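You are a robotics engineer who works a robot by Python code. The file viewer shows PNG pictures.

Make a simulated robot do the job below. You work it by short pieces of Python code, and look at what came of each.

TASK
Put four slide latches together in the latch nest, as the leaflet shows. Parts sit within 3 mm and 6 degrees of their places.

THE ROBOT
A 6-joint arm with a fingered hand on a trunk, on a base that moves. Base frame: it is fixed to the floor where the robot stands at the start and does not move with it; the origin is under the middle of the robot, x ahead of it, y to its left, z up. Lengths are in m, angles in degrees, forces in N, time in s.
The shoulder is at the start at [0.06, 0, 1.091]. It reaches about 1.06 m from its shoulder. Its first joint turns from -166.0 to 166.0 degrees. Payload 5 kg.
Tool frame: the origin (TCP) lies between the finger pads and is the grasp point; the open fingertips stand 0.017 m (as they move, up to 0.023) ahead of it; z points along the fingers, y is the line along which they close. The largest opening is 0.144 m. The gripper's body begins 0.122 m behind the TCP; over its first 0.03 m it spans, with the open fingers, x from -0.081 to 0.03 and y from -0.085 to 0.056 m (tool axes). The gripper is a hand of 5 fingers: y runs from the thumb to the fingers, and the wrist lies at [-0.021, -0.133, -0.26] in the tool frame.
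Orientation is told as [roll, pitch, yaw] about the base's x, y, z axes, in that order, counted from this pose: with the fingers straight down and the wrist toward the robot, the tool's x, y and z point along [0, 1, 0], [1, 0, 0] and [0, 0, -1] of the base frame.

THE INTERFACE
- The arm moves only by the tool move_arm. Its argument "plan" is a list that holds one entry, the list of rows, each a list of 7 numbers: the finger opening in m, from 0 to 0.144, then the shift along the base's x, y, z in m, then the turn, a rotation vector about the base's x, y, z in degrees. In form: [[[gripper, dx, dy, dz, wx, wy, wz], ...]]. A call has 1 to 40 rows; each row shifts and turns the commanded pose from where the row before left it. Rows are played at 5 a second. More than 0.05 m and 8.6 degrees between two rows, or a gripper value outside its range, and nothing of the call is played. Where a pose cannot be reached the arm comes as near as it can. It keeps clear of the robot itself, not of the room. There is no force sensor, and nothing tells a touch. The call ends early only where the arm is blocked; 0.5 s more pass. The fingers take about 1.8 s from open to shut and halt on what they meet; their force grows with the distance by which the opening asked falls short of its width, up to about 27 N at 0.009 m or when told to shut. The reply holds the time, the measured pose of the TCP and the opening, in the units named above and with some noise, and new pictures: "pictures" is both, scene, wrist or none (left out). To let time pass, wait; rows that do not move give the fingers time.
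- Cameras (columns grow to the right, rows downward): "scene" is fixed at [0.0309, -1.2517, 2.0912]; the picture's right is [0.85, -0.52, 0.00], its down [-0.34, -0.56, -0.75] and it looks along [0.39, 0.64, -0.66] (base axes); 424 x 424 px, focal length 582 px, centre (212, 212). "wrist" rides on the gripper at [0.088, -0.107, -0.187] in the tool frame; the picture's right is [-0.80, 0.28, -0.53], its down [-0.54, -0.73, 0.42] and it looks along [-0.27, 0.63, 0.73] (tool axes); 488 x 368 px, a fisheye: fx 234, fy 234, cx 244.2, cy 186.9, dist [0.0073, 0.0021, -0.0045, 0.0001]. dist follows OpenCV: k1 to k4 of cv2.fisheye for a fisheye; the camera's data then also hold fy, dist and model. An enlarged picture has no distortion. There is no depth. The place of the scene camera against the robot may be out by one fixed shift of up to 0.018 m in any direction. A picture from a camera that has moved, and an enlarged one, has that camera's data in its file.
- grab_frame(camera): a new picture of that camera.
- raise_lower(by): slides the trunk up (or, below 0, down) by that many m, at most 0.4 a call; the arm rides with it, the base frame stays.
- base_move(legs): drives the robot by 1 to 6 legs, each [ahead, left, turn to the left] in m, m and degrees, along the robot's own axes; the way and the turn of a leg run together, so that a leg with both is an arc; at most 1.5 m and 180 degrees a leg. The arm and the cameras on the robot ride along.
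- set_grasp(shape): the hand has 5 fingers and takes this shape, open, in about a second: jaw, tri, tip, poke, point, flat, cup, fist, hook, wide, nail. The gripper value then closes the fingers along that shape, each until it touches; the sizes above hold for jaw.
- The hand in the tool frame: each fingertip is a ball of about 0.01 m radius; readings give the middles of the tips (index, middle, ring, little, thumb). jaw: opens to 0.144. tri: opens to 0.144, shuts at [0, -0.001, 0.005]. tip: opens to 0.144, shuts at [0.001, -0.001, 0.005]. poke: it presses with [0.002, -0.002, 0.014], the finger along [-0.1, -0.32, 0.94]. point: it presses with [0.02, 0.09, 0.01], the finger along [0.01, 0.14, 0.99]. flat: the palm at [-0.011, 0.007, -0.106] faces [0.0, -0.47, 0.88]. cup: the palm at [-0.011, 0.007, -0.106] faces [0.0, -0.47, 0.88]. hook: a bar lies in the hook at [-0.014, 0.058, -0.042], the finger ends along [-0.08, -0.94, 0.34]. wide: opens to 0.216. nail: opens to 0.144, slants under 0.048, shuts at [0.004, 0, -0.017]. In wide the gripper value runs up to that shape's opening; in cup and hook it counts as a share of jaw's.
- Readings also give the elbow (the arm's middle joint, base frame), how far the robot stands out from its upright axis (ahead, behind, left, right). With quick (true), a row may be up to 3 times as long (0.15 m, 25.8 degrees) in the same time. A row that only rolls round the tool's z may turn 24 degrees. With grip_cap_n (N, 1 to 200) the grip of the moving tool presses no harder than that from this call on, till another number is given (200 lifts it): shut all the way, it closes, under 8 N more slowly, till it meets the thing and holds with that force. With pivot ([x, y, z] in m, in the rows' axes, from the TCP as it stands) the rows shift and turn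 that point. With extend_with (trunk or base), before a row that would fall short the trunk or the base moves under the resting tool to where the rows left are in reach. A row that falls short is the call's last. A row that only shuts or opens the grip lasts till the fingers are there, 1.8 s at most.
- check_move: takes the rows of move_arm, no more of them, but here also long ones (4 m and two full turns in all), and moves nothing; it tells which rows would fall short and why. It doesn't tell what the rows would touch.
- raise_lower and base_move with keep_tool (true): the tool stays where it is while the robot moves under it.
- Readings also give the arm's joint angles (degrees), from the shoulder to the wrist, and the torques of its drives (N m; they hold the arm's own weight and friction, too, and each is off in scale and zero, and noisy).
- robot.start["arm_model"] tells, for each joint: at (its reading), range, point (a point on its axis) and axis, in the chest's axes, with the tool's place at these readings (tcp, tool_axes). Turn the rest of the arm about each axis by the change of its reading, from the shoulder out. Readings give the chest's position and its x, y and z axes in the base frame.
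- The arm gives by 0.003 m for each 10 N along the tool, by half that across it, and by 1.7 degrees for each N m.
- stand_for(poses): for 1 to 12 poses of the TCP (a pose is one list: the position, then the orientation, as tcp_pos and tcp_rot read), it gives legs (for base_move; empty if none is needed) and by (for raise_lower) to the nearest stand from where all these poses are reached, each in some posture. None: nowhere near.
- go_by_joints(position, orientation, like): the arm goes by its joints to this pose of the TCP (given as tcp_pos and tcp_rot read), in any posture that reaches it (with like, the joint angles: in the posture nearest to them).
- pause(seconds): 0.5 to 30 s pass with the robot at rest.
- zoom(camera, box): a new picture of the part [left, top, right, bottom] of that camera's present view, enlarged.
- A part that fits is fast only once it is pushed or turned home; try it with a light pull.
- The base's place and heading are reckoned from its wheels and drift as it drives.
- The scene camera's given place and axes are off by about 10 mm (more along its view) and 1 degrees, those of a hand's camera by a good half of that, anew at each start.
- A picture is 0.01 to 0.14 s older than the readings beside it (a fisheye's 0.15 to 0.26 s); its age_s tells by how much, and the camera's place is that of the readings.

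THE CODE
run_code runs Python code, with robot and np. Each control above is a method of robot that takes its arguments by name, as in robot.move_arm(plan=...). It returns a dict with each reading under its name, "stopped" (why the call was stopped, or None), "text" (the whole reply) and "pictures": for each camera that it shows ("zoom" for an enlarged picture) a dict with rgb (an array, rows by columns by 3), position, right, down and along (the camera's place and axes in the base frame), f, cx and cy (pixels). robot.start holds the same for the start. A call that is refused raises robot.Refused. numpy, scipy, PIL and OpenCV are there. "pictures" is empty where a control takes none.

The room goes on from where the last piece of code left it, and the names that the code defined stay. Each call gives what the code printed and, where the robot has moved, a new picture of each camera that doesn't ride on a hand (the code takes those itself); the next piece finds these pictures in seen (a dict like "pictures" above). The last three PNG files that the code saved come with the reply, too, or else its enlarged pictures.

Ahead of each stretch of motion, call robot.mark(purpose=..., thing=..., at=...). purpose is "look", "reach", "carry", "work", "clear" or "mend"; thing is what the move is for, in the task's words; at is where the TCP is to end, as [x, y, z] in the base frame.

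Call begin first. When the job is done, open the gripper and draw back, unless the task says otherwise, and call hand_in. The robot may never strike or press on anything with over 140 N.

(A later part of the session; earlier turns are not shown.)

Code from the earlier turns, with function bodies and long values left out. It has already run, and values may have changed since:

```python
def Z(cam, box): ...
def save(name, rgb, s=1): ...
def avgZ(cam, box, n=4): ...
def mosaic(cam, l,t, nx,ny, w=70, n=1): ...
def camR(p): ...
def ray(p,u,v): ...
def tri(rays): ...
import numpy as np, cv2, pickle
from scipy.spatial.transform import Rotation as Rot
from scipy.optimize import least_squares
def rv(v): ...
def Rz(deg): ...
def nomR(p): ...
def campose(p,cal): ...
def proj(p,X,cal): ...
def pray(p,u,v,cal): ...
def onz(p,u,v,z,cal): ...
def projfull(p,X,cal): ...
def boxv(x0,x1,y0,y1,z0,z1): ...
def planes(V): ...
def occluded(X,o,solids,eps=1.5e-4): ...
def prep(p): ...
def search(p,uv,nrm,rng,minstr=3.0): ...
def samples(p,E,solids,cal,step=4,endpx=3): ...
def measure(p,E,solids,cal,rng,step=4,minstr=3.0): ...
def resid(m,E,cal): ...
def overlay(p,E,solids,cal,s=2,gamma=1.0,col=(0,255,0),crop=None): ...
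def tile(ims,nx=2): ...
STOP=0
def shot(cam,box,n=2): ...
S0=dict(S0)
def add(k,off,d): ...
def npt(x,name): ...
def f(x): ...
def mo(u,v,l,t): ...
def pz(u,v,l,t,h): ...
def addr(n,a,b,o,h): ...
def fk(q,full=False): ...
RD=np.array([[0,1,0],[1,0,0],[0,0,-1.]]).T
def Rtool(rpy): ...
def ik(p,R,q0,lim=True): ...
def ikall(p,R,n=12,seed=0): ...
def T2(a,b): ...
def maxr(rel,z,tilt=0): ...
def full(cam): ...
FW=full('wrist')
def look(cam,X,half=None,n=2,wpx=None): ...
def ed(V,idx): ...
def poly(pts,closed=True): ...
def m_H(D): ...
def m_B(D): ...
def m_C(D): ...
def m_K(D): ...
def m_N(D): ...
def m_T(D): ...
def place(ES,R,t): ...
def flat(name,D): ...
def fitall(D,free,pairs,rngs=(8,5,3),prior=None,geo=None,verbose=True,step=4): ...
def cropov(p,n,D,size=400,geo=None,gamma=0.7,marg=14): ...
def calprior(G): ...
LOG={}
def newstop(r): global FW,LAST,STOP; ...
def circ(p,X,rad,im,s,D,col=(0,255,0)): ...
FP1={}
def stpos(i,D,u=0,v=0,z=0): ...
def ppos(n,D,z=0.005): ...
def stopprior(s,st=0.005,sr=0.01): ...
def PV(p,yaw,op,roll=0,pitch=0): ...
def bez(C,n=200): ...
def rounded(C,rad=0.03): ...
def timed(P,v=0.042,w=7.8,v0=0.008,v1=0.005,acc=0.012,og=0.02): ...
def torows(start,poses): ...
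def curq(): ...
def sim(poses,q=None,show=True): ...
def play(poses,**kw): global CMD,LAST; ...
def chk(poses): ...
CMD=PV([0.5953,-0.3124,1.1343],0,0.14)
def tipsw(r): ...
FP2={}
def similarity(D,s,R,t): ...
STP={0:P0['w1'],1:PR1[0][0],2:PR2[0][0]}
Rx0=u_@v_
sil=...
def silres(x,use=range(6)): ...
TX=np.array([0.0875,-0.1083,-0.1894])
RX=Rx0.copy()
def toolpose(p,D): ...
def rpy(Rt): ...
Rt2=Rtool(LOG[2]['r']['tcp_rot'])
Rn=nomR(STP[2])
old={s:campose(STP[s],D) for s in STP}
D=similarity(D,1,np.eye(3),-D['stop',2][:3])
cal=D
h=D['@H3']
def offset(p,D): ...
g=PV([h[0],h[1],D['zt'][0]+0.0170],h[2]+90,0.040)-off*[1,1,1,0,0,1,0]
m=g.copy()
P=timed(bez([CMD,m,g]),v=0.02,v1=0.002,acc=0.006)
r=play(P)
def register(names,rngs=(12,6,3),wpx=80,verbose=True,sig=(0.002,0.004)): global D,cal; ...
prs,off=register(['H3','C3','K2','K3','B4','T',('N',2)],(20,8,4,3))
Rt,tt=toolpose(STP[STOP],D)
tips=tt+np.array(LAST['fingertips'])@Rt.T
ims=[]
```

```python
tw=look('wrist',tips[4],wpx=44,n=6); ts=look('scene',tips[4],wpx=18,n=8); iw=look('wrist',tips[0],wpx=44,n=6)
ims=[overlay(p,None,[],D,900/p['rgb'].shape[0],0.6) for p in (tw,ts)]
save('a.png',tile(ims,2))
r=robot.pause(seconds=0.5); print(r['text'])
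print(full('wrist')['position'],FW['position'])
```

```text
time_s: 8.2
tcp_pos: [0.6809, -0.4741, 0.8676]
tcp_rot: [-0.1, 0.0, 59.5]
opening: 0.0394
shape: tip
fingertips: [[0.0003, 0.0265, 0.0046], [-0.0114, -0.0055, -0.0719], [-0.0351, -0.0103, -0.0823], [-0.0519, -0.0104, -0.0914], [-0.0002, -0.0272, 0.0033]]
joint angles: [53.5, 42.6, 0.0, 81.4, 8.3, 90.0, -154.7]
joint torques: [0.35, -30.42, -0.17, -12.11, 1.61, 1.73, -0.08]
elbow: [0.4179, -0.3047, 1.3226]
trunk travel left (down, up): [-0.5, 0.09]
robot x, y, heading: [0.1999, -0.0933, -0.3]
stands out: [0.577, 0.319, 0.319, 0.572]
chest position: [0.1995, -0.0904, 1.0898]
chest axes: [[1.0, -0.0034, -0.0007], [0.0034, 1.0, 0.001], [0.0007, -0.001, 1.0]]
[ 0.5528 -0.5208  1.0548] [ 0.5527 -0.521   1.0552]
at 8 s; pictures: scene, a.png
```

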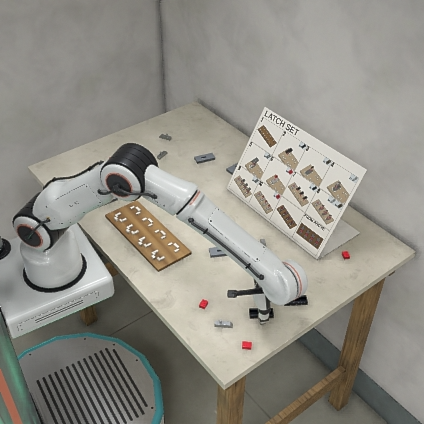

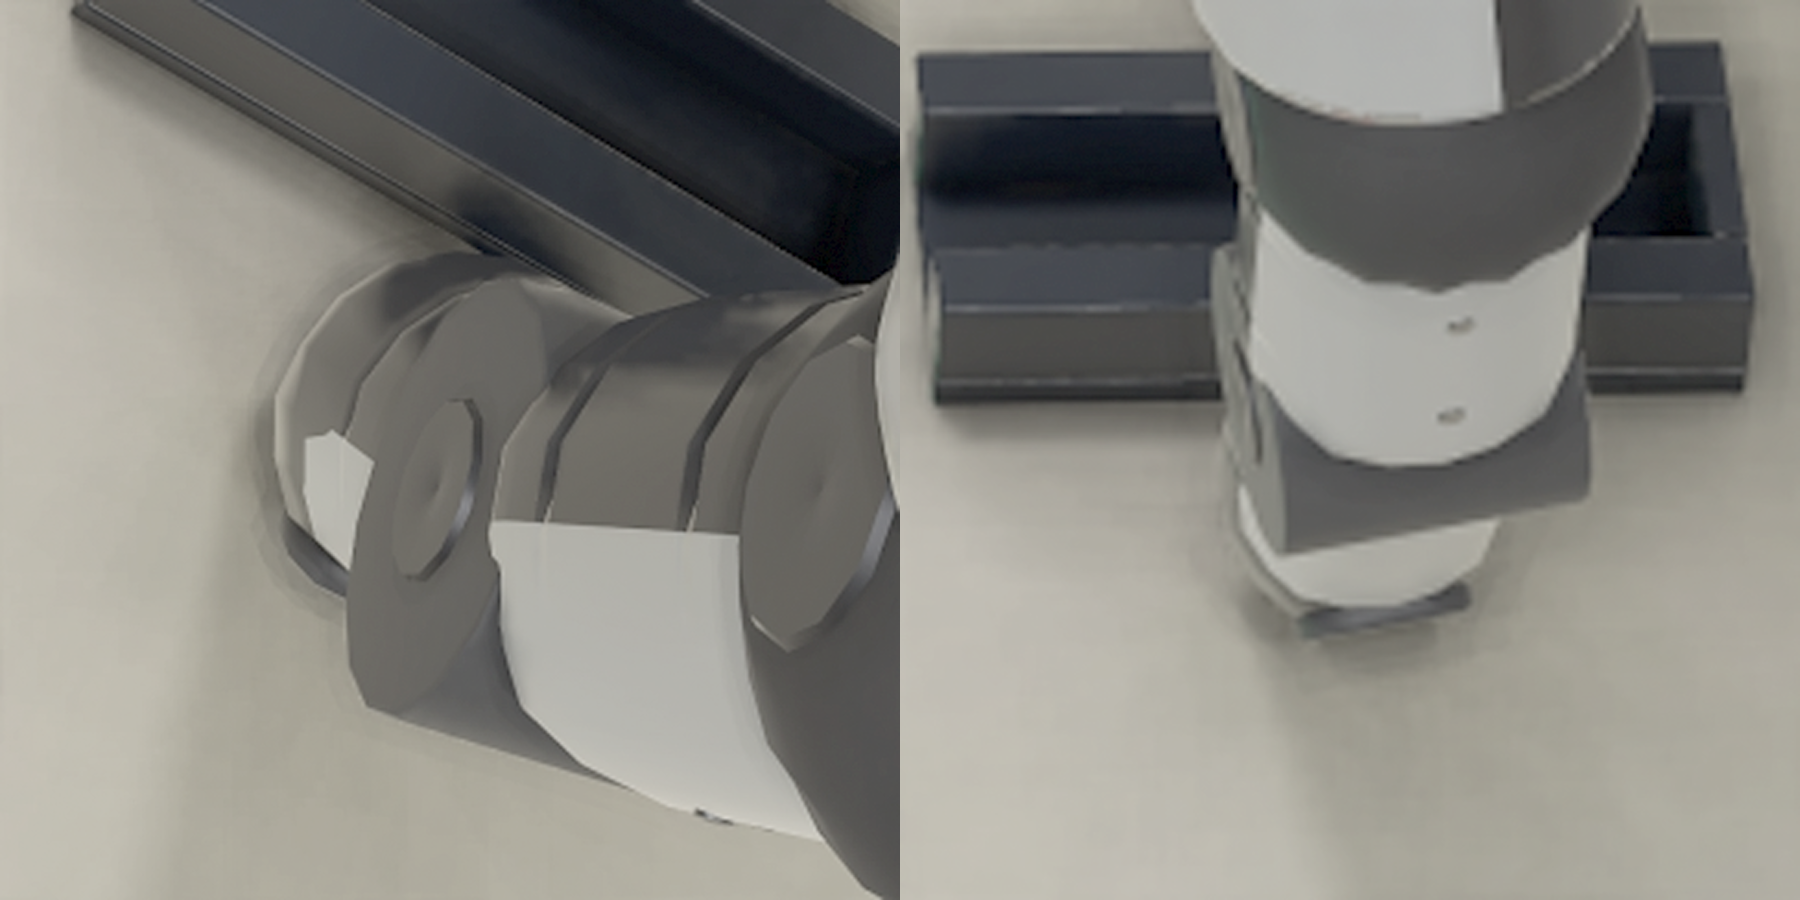

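```python
newstop(r)
prs,off=register(['H3','C3','K2','K3','B4','T',('N',2)],(12,6,4,3))
Rt,tt=toolpose(STP[STOP],D); print(tt-[0,0,D['zt'][0]], Rt.T@(ppos('H3',D,0)-tt))
tips=tt+np.array(LAST['fingertips'])@Rt.T
ims=[];FP4={}
for cam in ('wrist','scene'):
    p=look(cam,tt-[0,0,0.008],wpx=90 if cam=='wrist' else 30,n=3);FP4[cam]=p
    s=900/p['rgb'].shape[0]; im=overlay(p,*flat('H3',D),D,s,0.55)
    circ(p,tips[0],0.0103,im,s,D);circ(p,tips[4],0.0118,im,s,D)
    ims.append(im)
save('b.png',tile(ims,2))
```

```text
stop 4 tcp [0.6809, -0.4741, 0.8676] [-0.1, 0.0, 59.5] open 0.0394 cam in tool [  86.3458 -105.2537 -187.351 ]
H3/w:451/535:0.25 C3/w:247/247:0.23 K2/w:133/136:0.41 K3/w:159/160:0.63 B4/w:264/285:0.64 T/w:264/266:0.11 N/w:972/981:0.31
stopcorr [-1.4 -0.3  1.5 -0.4 -0.2  0.3] true-cmd [ 0.26 -0.07  4.2  -0.03 -0.15 -0.5 ]
[ 0.6819 -0.4733  0.0207] [-0.0012  0.0003  0.0207]
at 8 s; pictures: b.png
```

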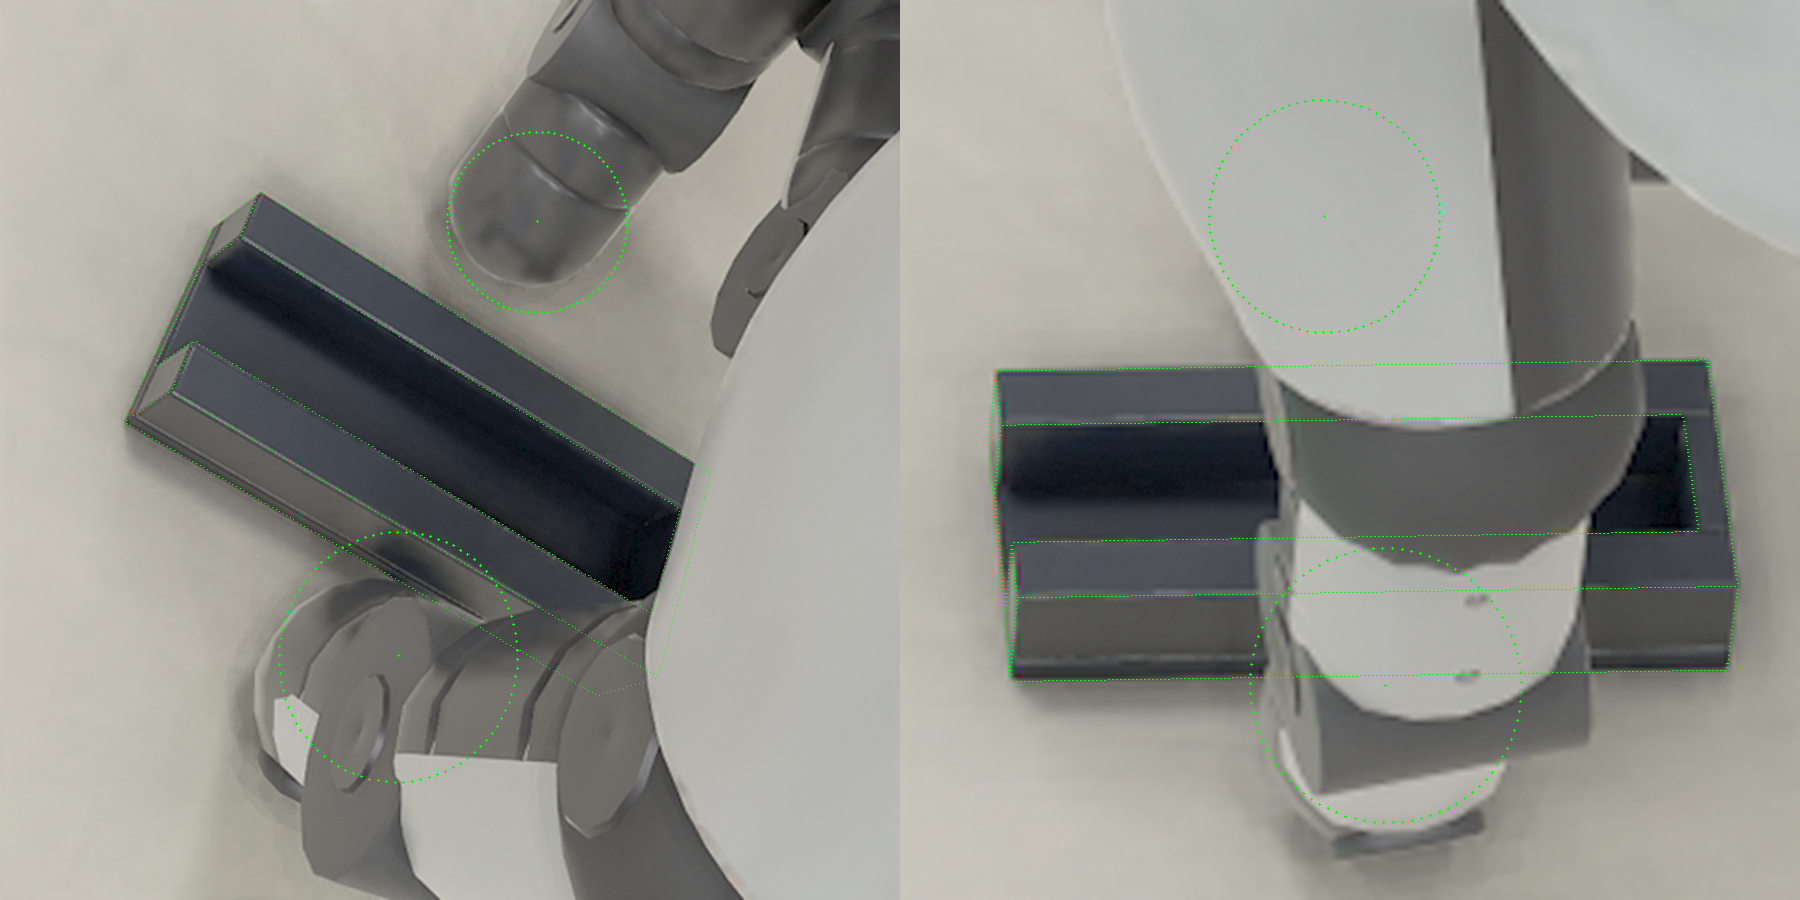

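```python
r=robot.pause(seconds=1.0); print(r['text'])
newstop(r)
prs,off=register(['H3','C3','K2','K3','B4','T',('N',2)],(12,6,4,3))
Rt,tt=toolpose(STP[STOP],D); print(tt-[0,0,D['zt'][0]], Rt.T@(ppos('H3',D,0)-tt))
tips=tt+np.array(LAST['fingertips'])@Rt.T
ims=[];FP5={}
for cam in ('wrist','scene'):
    p=look(cam,tt-[0,0,0.008],wpx=90 if cam=='wrist' else 30,n=3);FP5[cam]=p
    s=900/p['rgb'].shape[0]; im=overlay(p,*flat('H3',D),D,s,0.55)
    circ(p,tips[0],0.0103,im,s,D);circ(p,tips[4],0.0118,im,s,D)
    ims.append(im)
save('b.png',tile(ims,2))
```

```text
time_s: 9.2
tcp_pos: [0.681, -0.4738, 0.8684]
tcp_rot: [-0.1, 0.0, 59.5]
opening: 0.0405
shape: tip
fingertips: [[-0.0001, 0.03, 0.006], [-0.0119, -0.0071, -0.0707], [-0.0354, -0.0109, -0.0803], [-0.0512, -0.0119, -0.0886], [-0.0001, -0.0334, 0.0043]]
joint angles: [53.5, 42.5, 0.0, 81.4, 8.3, 90.1, -154.7]
joint torques: [1.23, -29.37, 0.04, -12.44, 1.47, 1.56, -0.14]
elbow: [0.4179, -0.3047, 1.3226]
trunk travel left (down, up): [-0.5, 0.09]
robot x, y, heading: [0.1999, -0.0933, -0.3]
stands out: [0.577, 0.319, 0.319, 0.571]
chest position: [0.1994, -0.0903, 1.0899]
chest axes: [[1.0, -0.0034, -0.0006], [0.0034, 1.0, 0.0009], [0.0006, -0.0009, 1.0]]
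stop 5 tcp [0.681, -0.4738, 0.8684] [-0.1, 0.0, 59.5] open 0.0405 cam in tool [  86.2952 -105.3399 -187.2509]
H3/w:427/534:0.24 C3/w:247/247:0.22 K2/w:136/137:0.28 K3/w:159/160:0.64 B4/w:259/284:0.55 T/w:265/266:0.12 N/w:972/979:0.33
stopcorr [-1.1 -0.1  1.  -1.8  0.3  0.4] true-cmd [ 0.55  0.14  4.3  -0.05 -0.08 -0.48]
[ 0.6822 -0.473   0.0208] [-0.0011 -0.      0.0208]
at 9 s; pictures: scene, b.png
```

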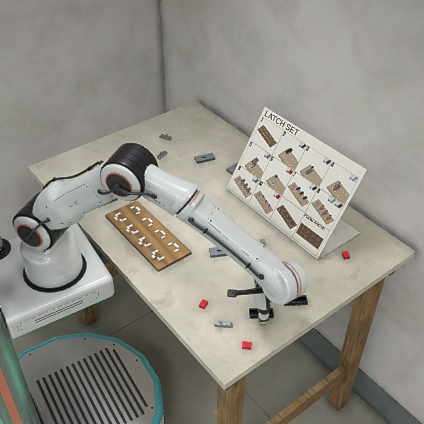

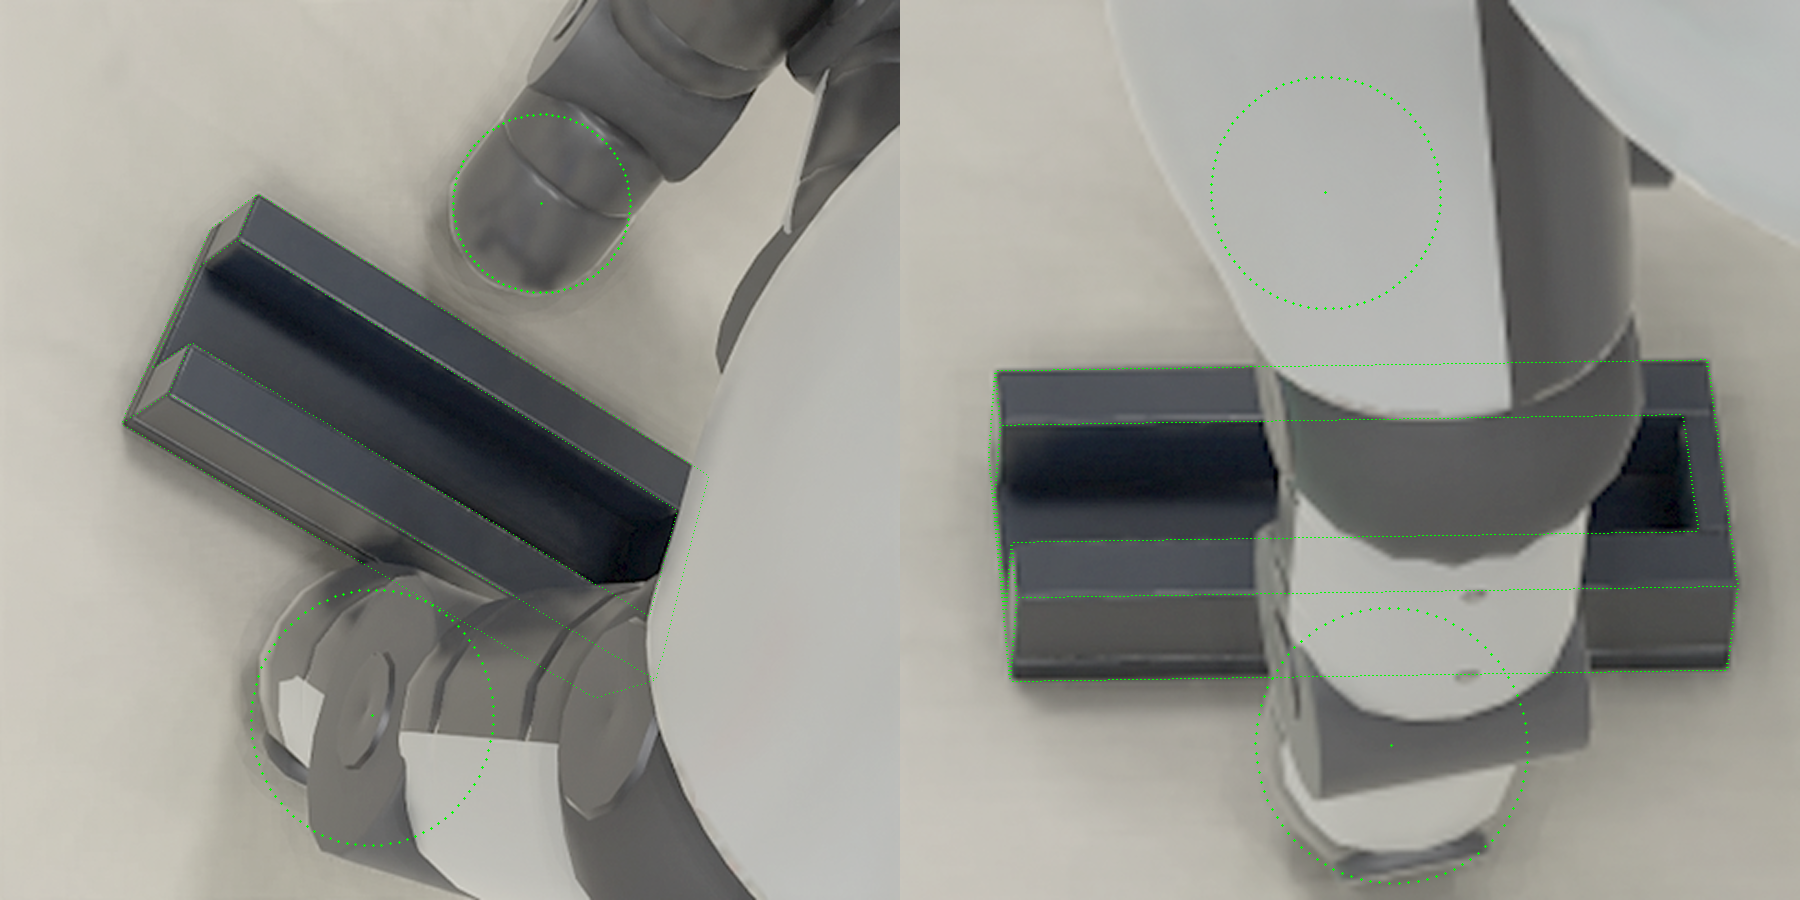

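```python
a=CMD.copy(); a[2]+=0.0033; a[6]=0.034
b=a.copy(); b[6]=0.0
r=play([a,b,b,b],grip_cap_n=12); print(r['text'])
newstop(r)
prs,off=register(['C3','K2','K3','B4','T',('N',2)],(12,6,4,3))
Rt,tt=toolpose(STP[STOP],D); print(tt-[0,0,D['zt'][0]], Rt.T@(ppos('H3',D,0)-tt))
def tipview(name,geo=None,ww=90,ws=30,n=3,size=900):
    Rt,tt=toolpose(STP[STOP],D); tips=tt+np.array(LAST['fingertips'])@Rt.T
    ims=[];out={}
    for cam in ('wrist','scene'):
        p=look(cam,tt-[0,0,0.008],wpx=ww if cam=='wrist' else ws,n=n);out[cam]=p
        s=size/p['rgb'].shape[0]; im=overlay(p,*((geo or flat)(name,D) if name else (None,[])),D,s,0.55)
        circ(p,tips[0],0.0095,im,s,D);circ(p,tips[4],0.011,im,s,D)
        ims.append(im)
    save('b.png',tile(ims,2)); return out
FP6=tipview('H3')
```

```text
t 10.5 tcp-cmd mm [0.1 1.3 1.1] rot [-0.1 -0.1 -0.5] open 0.0293 tips [0.0011, 0.0204, 0.0045] [0.0006, -0.0203, 0.0031]
time_s: 10.5
tcp_pos: [0.6817, -0.4719, 0.8698]
tcp_rot: [-0.1, -0.1, 59.5]
opening: 0.0293
shape: tip
fingertips: [[0.0011, 0.0204, 0.0045], [-0.0115, -0.0049, -0.0807], [-0.0348, -0.0099, -0.0908], [-0.0524, -0.0092, -0.0989], [0.0006, -0.0203, 0.0031]]
joint angles: [53.5, 42.3, 0.0, 81.5, 8.2, 90.2, -154.7]
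joint torques: [1.1, -31.31, -0.03, -13.34, 1.58, 1.68, -0.14]
elbow: [0.4196, -0.3067, 1.3283]
joints allow a turn about the tool's z of: [90.0, -20.0]
trunk travel left (down, up): [-0.5, 0.09]
robot x, y, heading: [0.1999, -0.0933, -0.3]
stands out: [0.577, 0.319, 0.319, 0.571]
chest position: [0.1995, -0.0904, 1.0899]
chest axes: [[1.0, -0.0033, -0.0007], [0.0033, 1.0, 0.001], [0.0007, -0.001, 1.0]]
stop 6 tcp [0.6817, -0.4719, 0.8698] [-0.1, -0.1, 59.5] open 0.0293 cam in tool [  86.1435 -107.8244 -188.9391]
C3/w:248/248:0.24 K2/w:135/136:0.45 K3/w:159/160:0.60 B4/w:261/281:0.58 T/w:263/265:0.12 N/w:994/994:0.29
stopcorr [-1.   1.1 -0.2 -1.8 -0.8  1.1] true-cmd [ 0.02  0.92  2.69 -0.01 -0.12 -0.48]
[ 0.6816 -0.4723  0.0225] [-0.0019 -0.0004  0.0225]
at 11 s; pictures: scene, b.png
```

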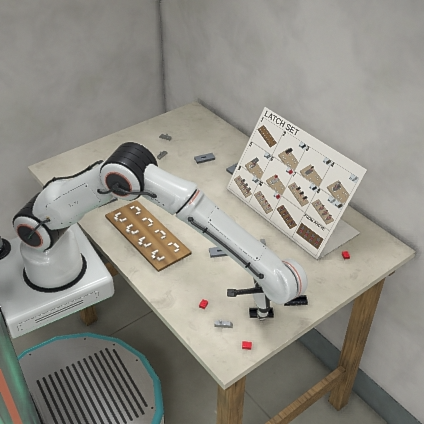

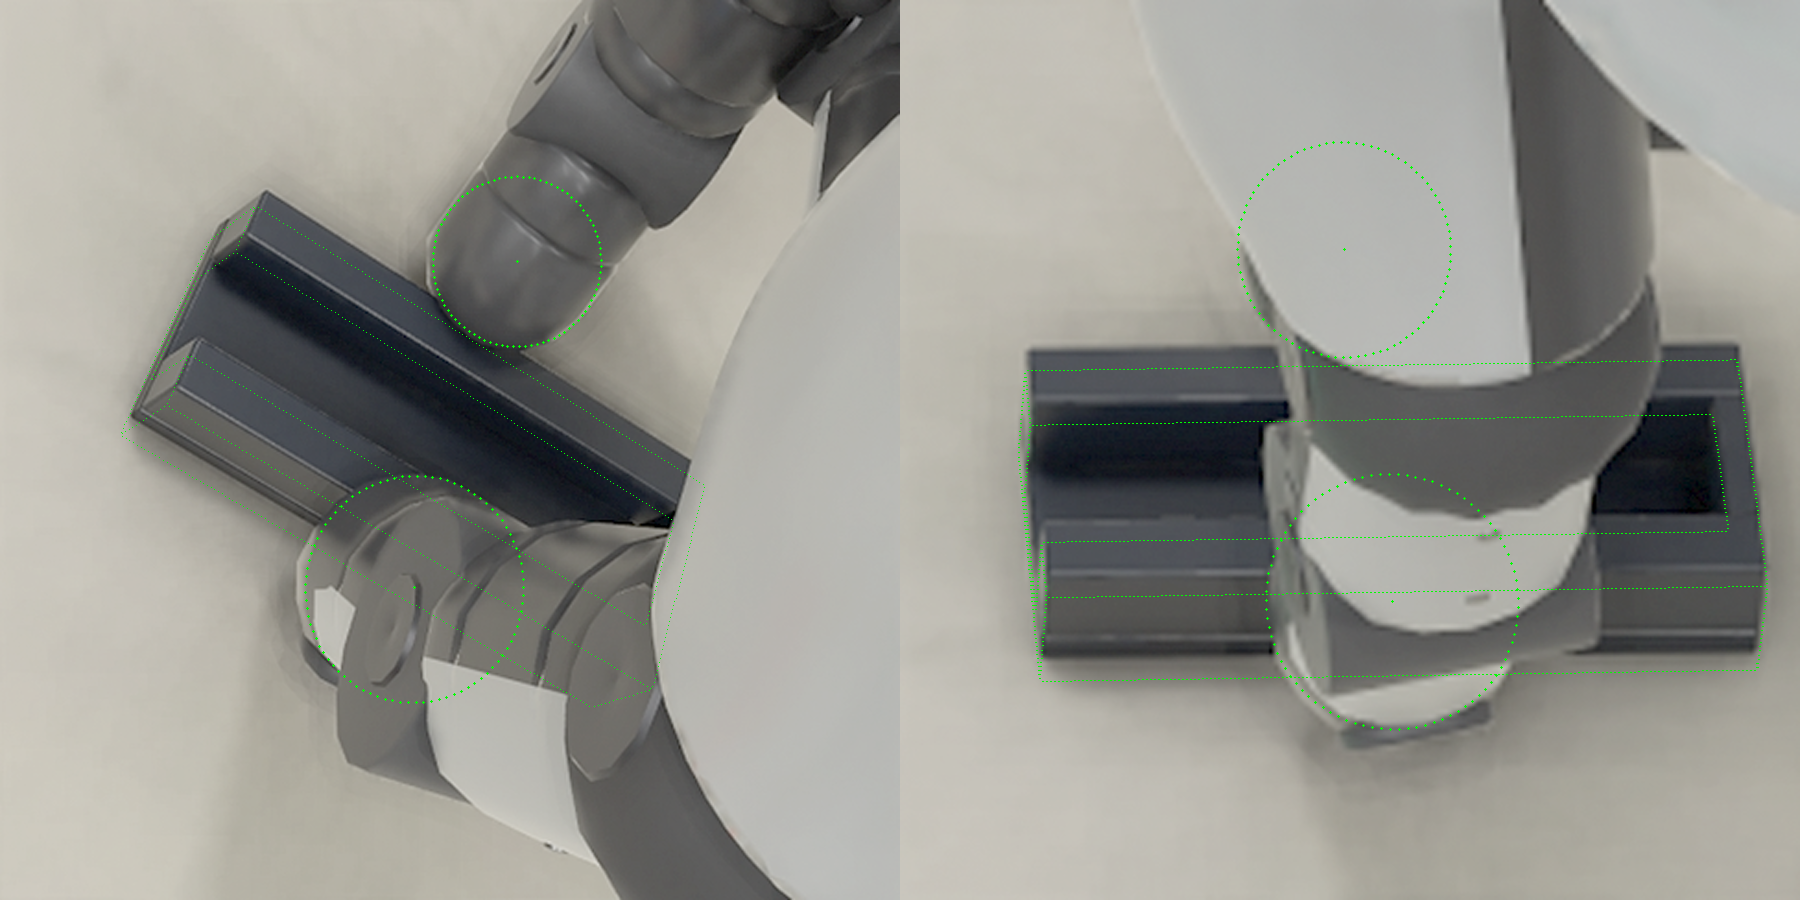

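```python
Rt,tt=toolpose(STP[STOP],D); tips=tt+np.array(LAST['fingertips'])@Rt.T
tw=look('wrist',tips[4],wpx=40,n=8); ts=look('scene',tips[4],wpx=16,n=10)
def stretch(p,s,lo=60,hi=200):
    im=np.clip((p['rgb'].astype(float)-lo)/(hi-lo),0,1)**0.7*255
    return cv2.resize(im.astype(np.uint8),None,fx=s,fy=s,interpolation=cv2.INTER_CUBIC)
save('a.png',tile([stretch(tw,900/488,20,200),stretch(ts,900/424,20,200)],2))
print(Rt.T@(np.array(S0['position'])-tt)/np.linalg.norm(np.array(S0['position'])-tt))
```

```text
[ 0.1038 -0.6297 -0.7699]
at 11 s; pictures: a.png
```

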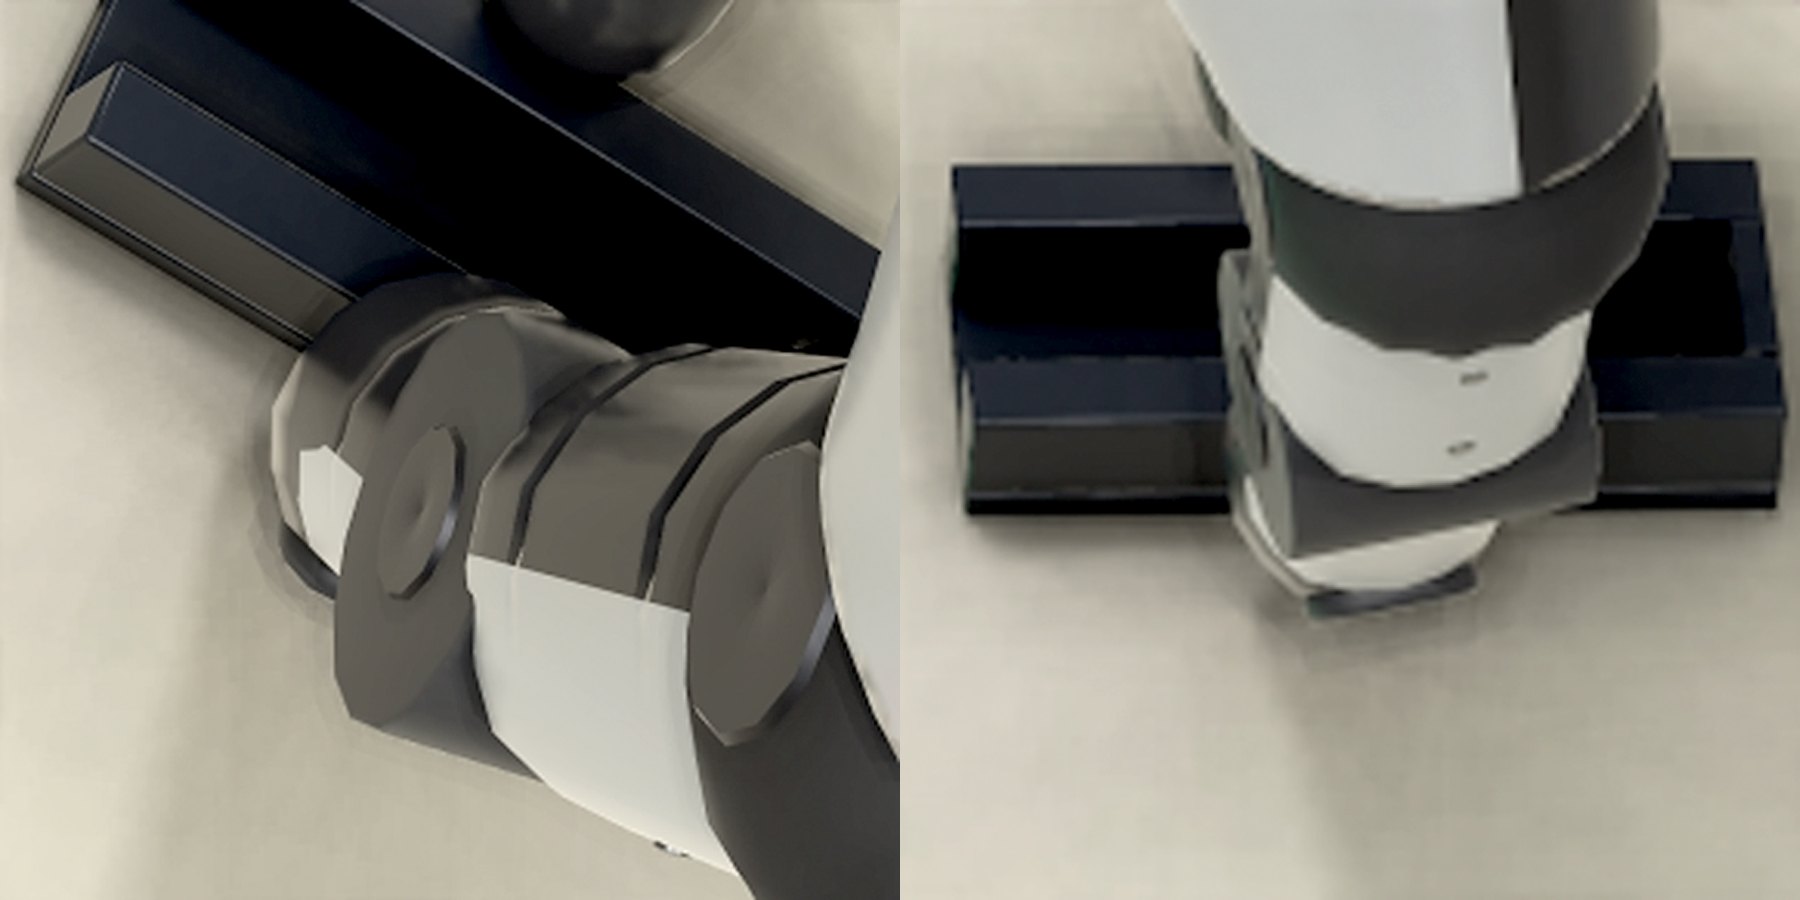

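```python
robot.mark(purpose='mend',thing='first latch housing: grip it lower',at=[0.6815,-0.473,0.865])
a=CMD.copy(); a[6]=0.036
b=a.copy(); b[2]-=0.003; b[0]+=0.0008
c=b.copy(); c[2]-=0.003
r=play([a,b,c,c,c]); print(r['joint torques'])
newstop(r)
prs,off=register(['C3','K2','K3','B4','T',('N',2)],(12,6,4,3))
Rt,tt=toolpose(STP[STOP],D); print(tt-[0,0,D['zt'][0]])
FP7=tipview('H3')
```

```text
t 12.4 tcp-cmd mm [1.5 1.1 4.5] rot [-0.1 -0.1 -0.5] open 0.0372 tips [0.0003, 0.0263, 0.0052] [0.0015, -0.0263, 0.0043]
[0.62, -27.0, -0.3, -10.48, 0.96, 0.69, -0.21]
stop 7 tcp [0.6839, -0.4721, 0.8672] [-0.1, -0.1, 59.5] open 0.0372 cam in tool [  86.147  -107.8279 -186.9391]
C3/w:246/246:0.25 K2/w:133/134:0.27 K3/w:160/161:0.64 B4/w:261/284:0.58 T/w:263/265:0.13 N/w:981/981:0.30
stopcorr [-1.8  0.6  1.9 -1.3  0.2  0.5] true-cmd [ 0.73  0.38  6.32 -0.   -0.18 -0.49]
[ 0.6832 -0.4728  0.0202]
at 12 s; pictures: scene, b.png
```

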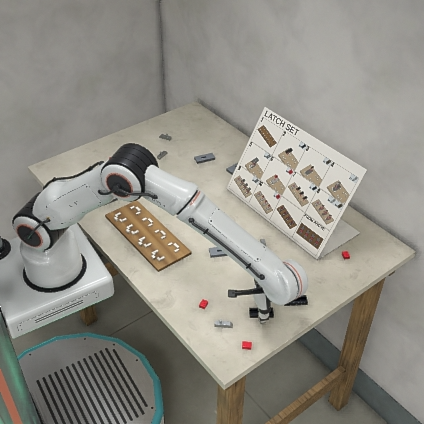

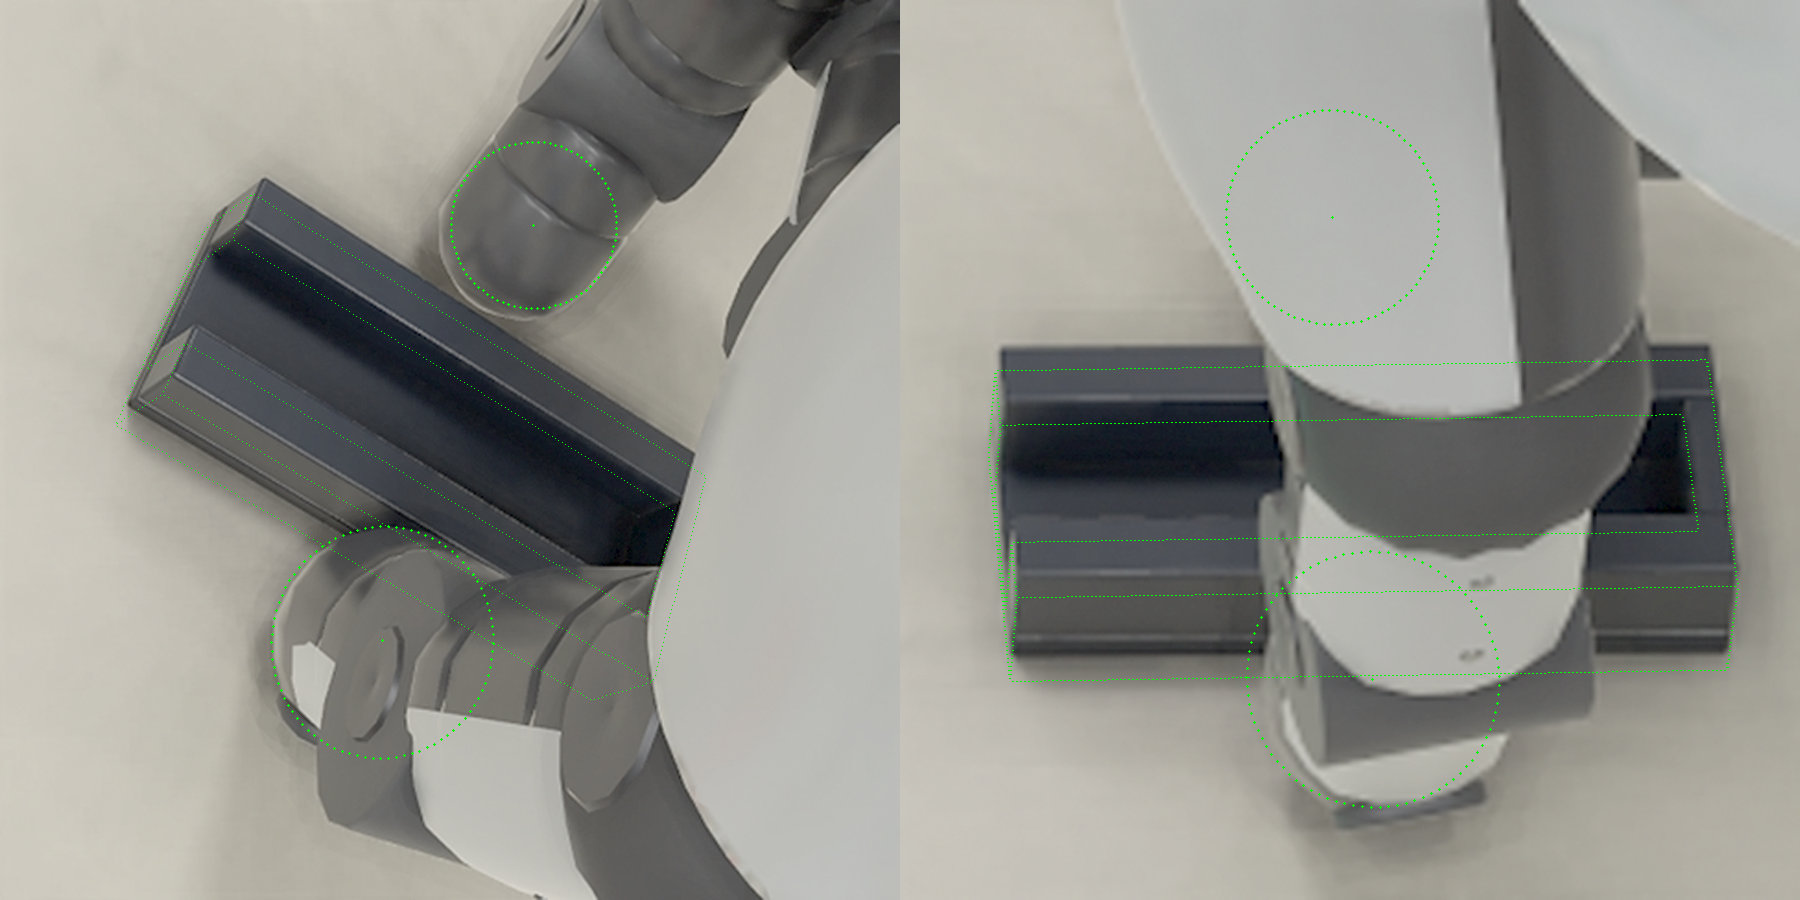

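```python
a=CMD.copy(); a[2]+=0.0025; a[6]=0.0
r=play([a,a,a,a,a,a],grip_cap_n=15); print(r['joint torques'])
newstop(r)
prs,off=register(['C3','K2','K3','B4','T',('N',2)],(12,6,4,3))
Rt,tt=toolpose(STP[STOP],D); print(tt-[0,0,D['zt'][0]])
FP8=tipview('H3')
D=fitall(D,['@H3'],[(FP8['scene'],'H3')],(24,12,6)); print(D['@H3'],Rt.T@(ppos('H3',D,0)-tt))
D=fitall(D,['@H3'],[(FP8['wrist'],'H3')],(8,4)); print(D['@H3'],Rt.T@(ppos('H3',D,0)-tt)); cal=D
FP8=tipview('H3')
```

```text
t 14.1 tcp-cmd mm [1.4 0.4 1.8] rot [ 0.  -0.2 -0.6] open 0.0217 tips [0.001, 0.0189, 0.0056] [-0.0006, -0.0208, 0.0032]
[1.64, -29.68, -0.16, -11.81, 0.84, 0.88, -0.18]
stop 8 tcp [0.6838, -0.4728, 0.867] [0.0, -0.2, 59.4] open 0.0217 cam in tool [  86.4842 -106.7231 -187.5737]
C3/w:247/247:0.24 K2/w:135/136:0.29 K3/w:160/160:0.64 B4/w:255/283:0.59 T/w:264/265:0.13 N/w:989/989:0.34
stopcorr [-1.8  0.5  1.8 -1.3 -0.1  0.2] true-cmd [ 1.28  0.69  4.44 -0.01 -0.33 -0.57]
[ 0.6837 -0.4725  0.0208]
H3/s:405/523:0.52
[  0.6851  -0.4705 -29.907 ] [-0.0002  0.0023  0.0208]
H3/w:334/471:0.30
[  0.6849  -0.4706 -29.7636] [-0.0001  0.0021  0.0208]
at 14 s; pictures: scene, b.png
```

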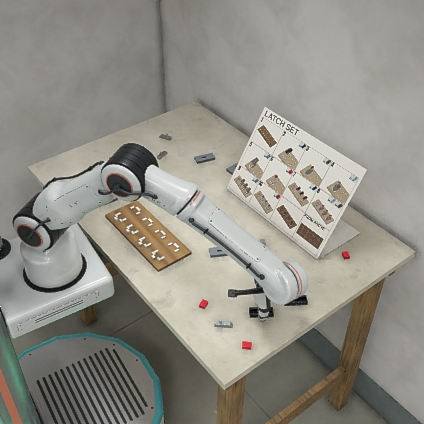

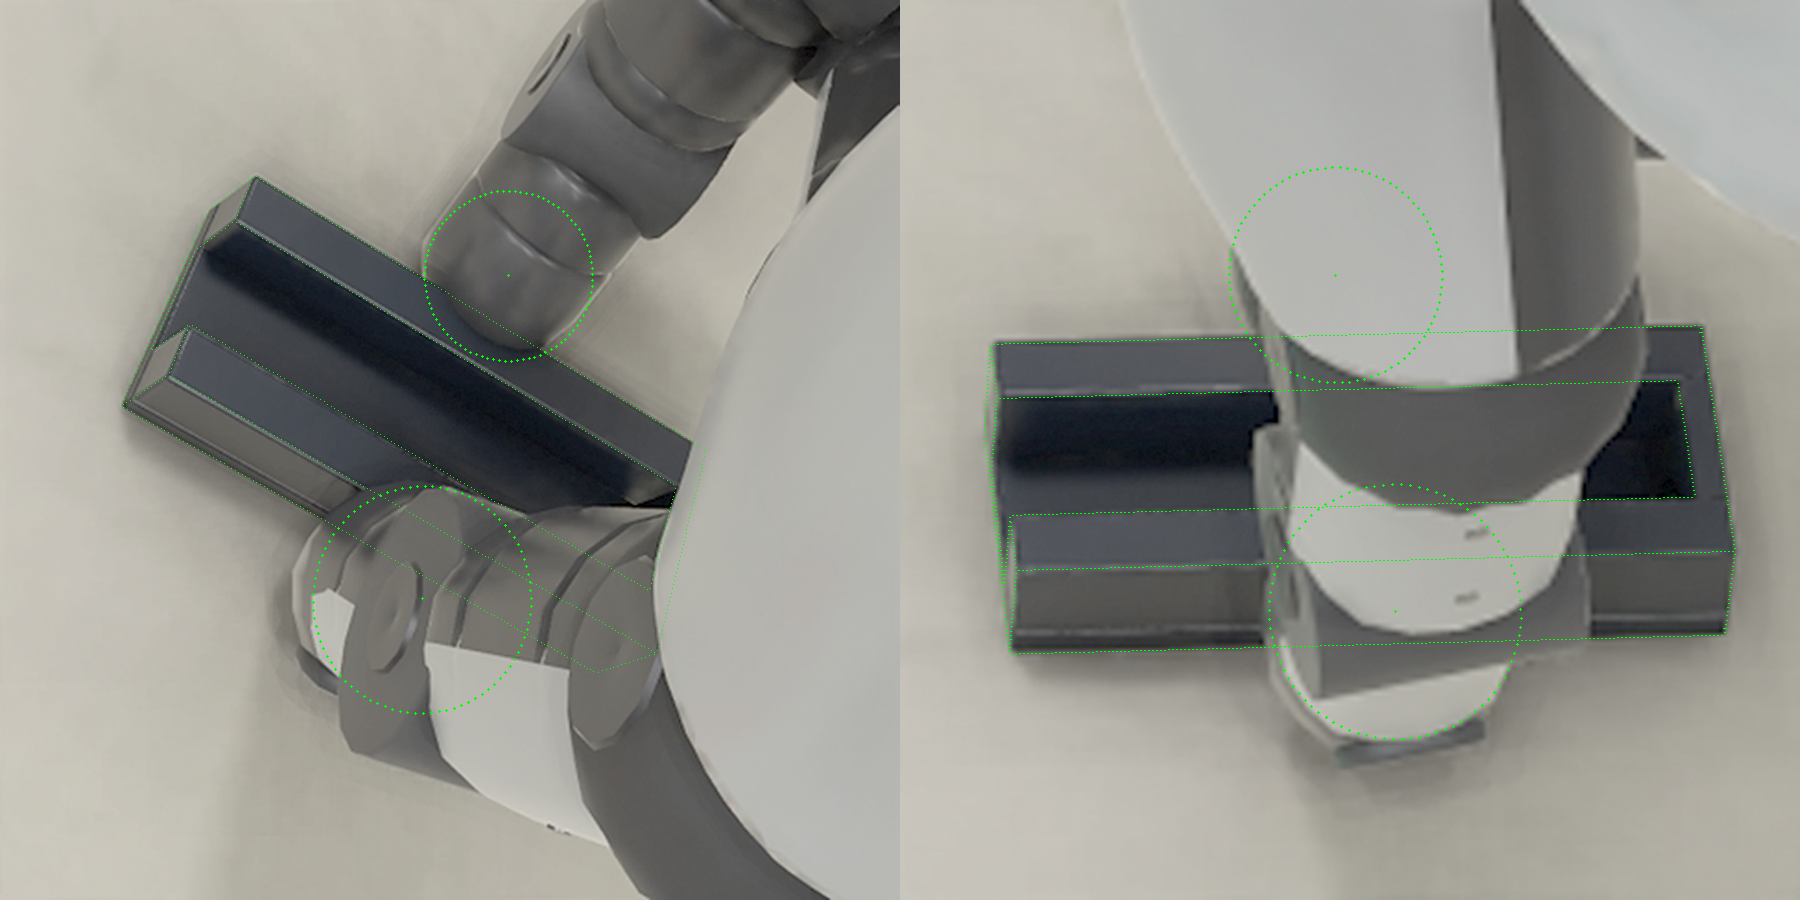

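```python
def setTX(new):
    global TX,D,cal
    old={s:campose(STP[s],D) for s in STP}; TX=np.array(new)
    Rt2=Rtool(LOG[2]['r']['tcp_rot']); Rn=nomR(STP[2])
    D['wrist'][:3]=Rn.T@Rt2@(TX-np.array([0.0875,-0.107,-0.1875]))
    for s in STP:
        D['stop',s]=np.zeros(6); R0,t0_=campose(STP[s],D); D['stop',s]=np.r_[old[s][1]-t0_,Rot.from_matrix(old[s][0]@R0.T).as_rotvec()]
setTX([0.0895,-0.1108,-0.1938])
def vsread():
    o=[]
    for s in STP:
        if s<2: continue
        Rt,tt=toolpose(STP[s],D); o.append(tt-LOG[s]['r']['tcp_pos']); print(s,np.round(o[-1]*1000,1),np.round(D['stop',s]*1000,1))
    return np.array(o)
o=vsread(); D=similarity(D,1,np.eye(3),-o.mean(0)); cal=D; print(D['zt'])
def mark(purpose,thing,at): robot.mark(purpose=purpose,thing=thing,at=[float(v) for v in at[:3]])
mark('carry','first latch housing to the left place of the nest',stpos(0,D,z=0.016))
a=CMD.copy(); a[2]+=0.028
P=timed(np.linspace(CMD,a,20),v=0.015,v0=0.004,acc=0.005); r=play(np.r_[P,P[-1:]]); print(r['joint torques'])
newstop(r)
prs,off=register(['C3','K2','K3','B4','T',('N',2)],(16,6,4,3))
FP9=tipview(None)
```

```text
2 [ 4.1 -0.4 -2.8] [ 3.4  0.8 -3.9 -0.3 -0.4  0.2]
3 [ 3.7  1.5 -1.9] [ 1.9  0.4 -1.7 -1.9  0.7  0.7]
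4 [ 4.   2.  -2.4] [ 2.   0.6 -2.4 -0.4 -0.2  0.3]
5 [ 4.2  1.9 -3.1] [ 2.3  0.8 -2.9 -1.8  0.3  0.4]
6 [ 2.9  0.8 -2.8] [ 2.4  2.  -4.1 -1.8 -0.8  1.1]
7 [ 2.3  0.4 -2.6] [ 1.6  1.5 -2.  -1.3  0.2  0.5]
8 [ 2.9  1.5 -1.7] [ 1.7  1.4 -2.1 -1.3 -0.1  0.2]
[0.8514]
t 15.5 tcp-cmd mm [ 0.1 -0.8 -1.3] rot [-0.1  0.1 -0.6] open 0.0218 tips [0.001, 0.0189, 0.0056] [-0.0006, -0.0208, 0.0032]
[0.99, -32.57, -0.26, -13.86, 1.74, 1.99, -0.05]
stop 9 tcp [0.6825, -0.474, 0.8919] [-0.1, 0.1, 59.4] open 0.0218 cam in tool [  86.0955 -106.0407 -187.2658]
C3/w:245/245:0.22 K2/w:125/127:0.30 K3/w:141/141:0.74 B4/w:227/246:0.56 T/w:252/254:0.21 N/w:1077/1079:0.31
stopcorr [-1.3  0.1  0.2 -2.   2.3  0.5] true-cmd [ 0.6   0.33 -1.07 -0.05 -0.1  -0.45]
at 16 s; pictures: scene, b.png
```

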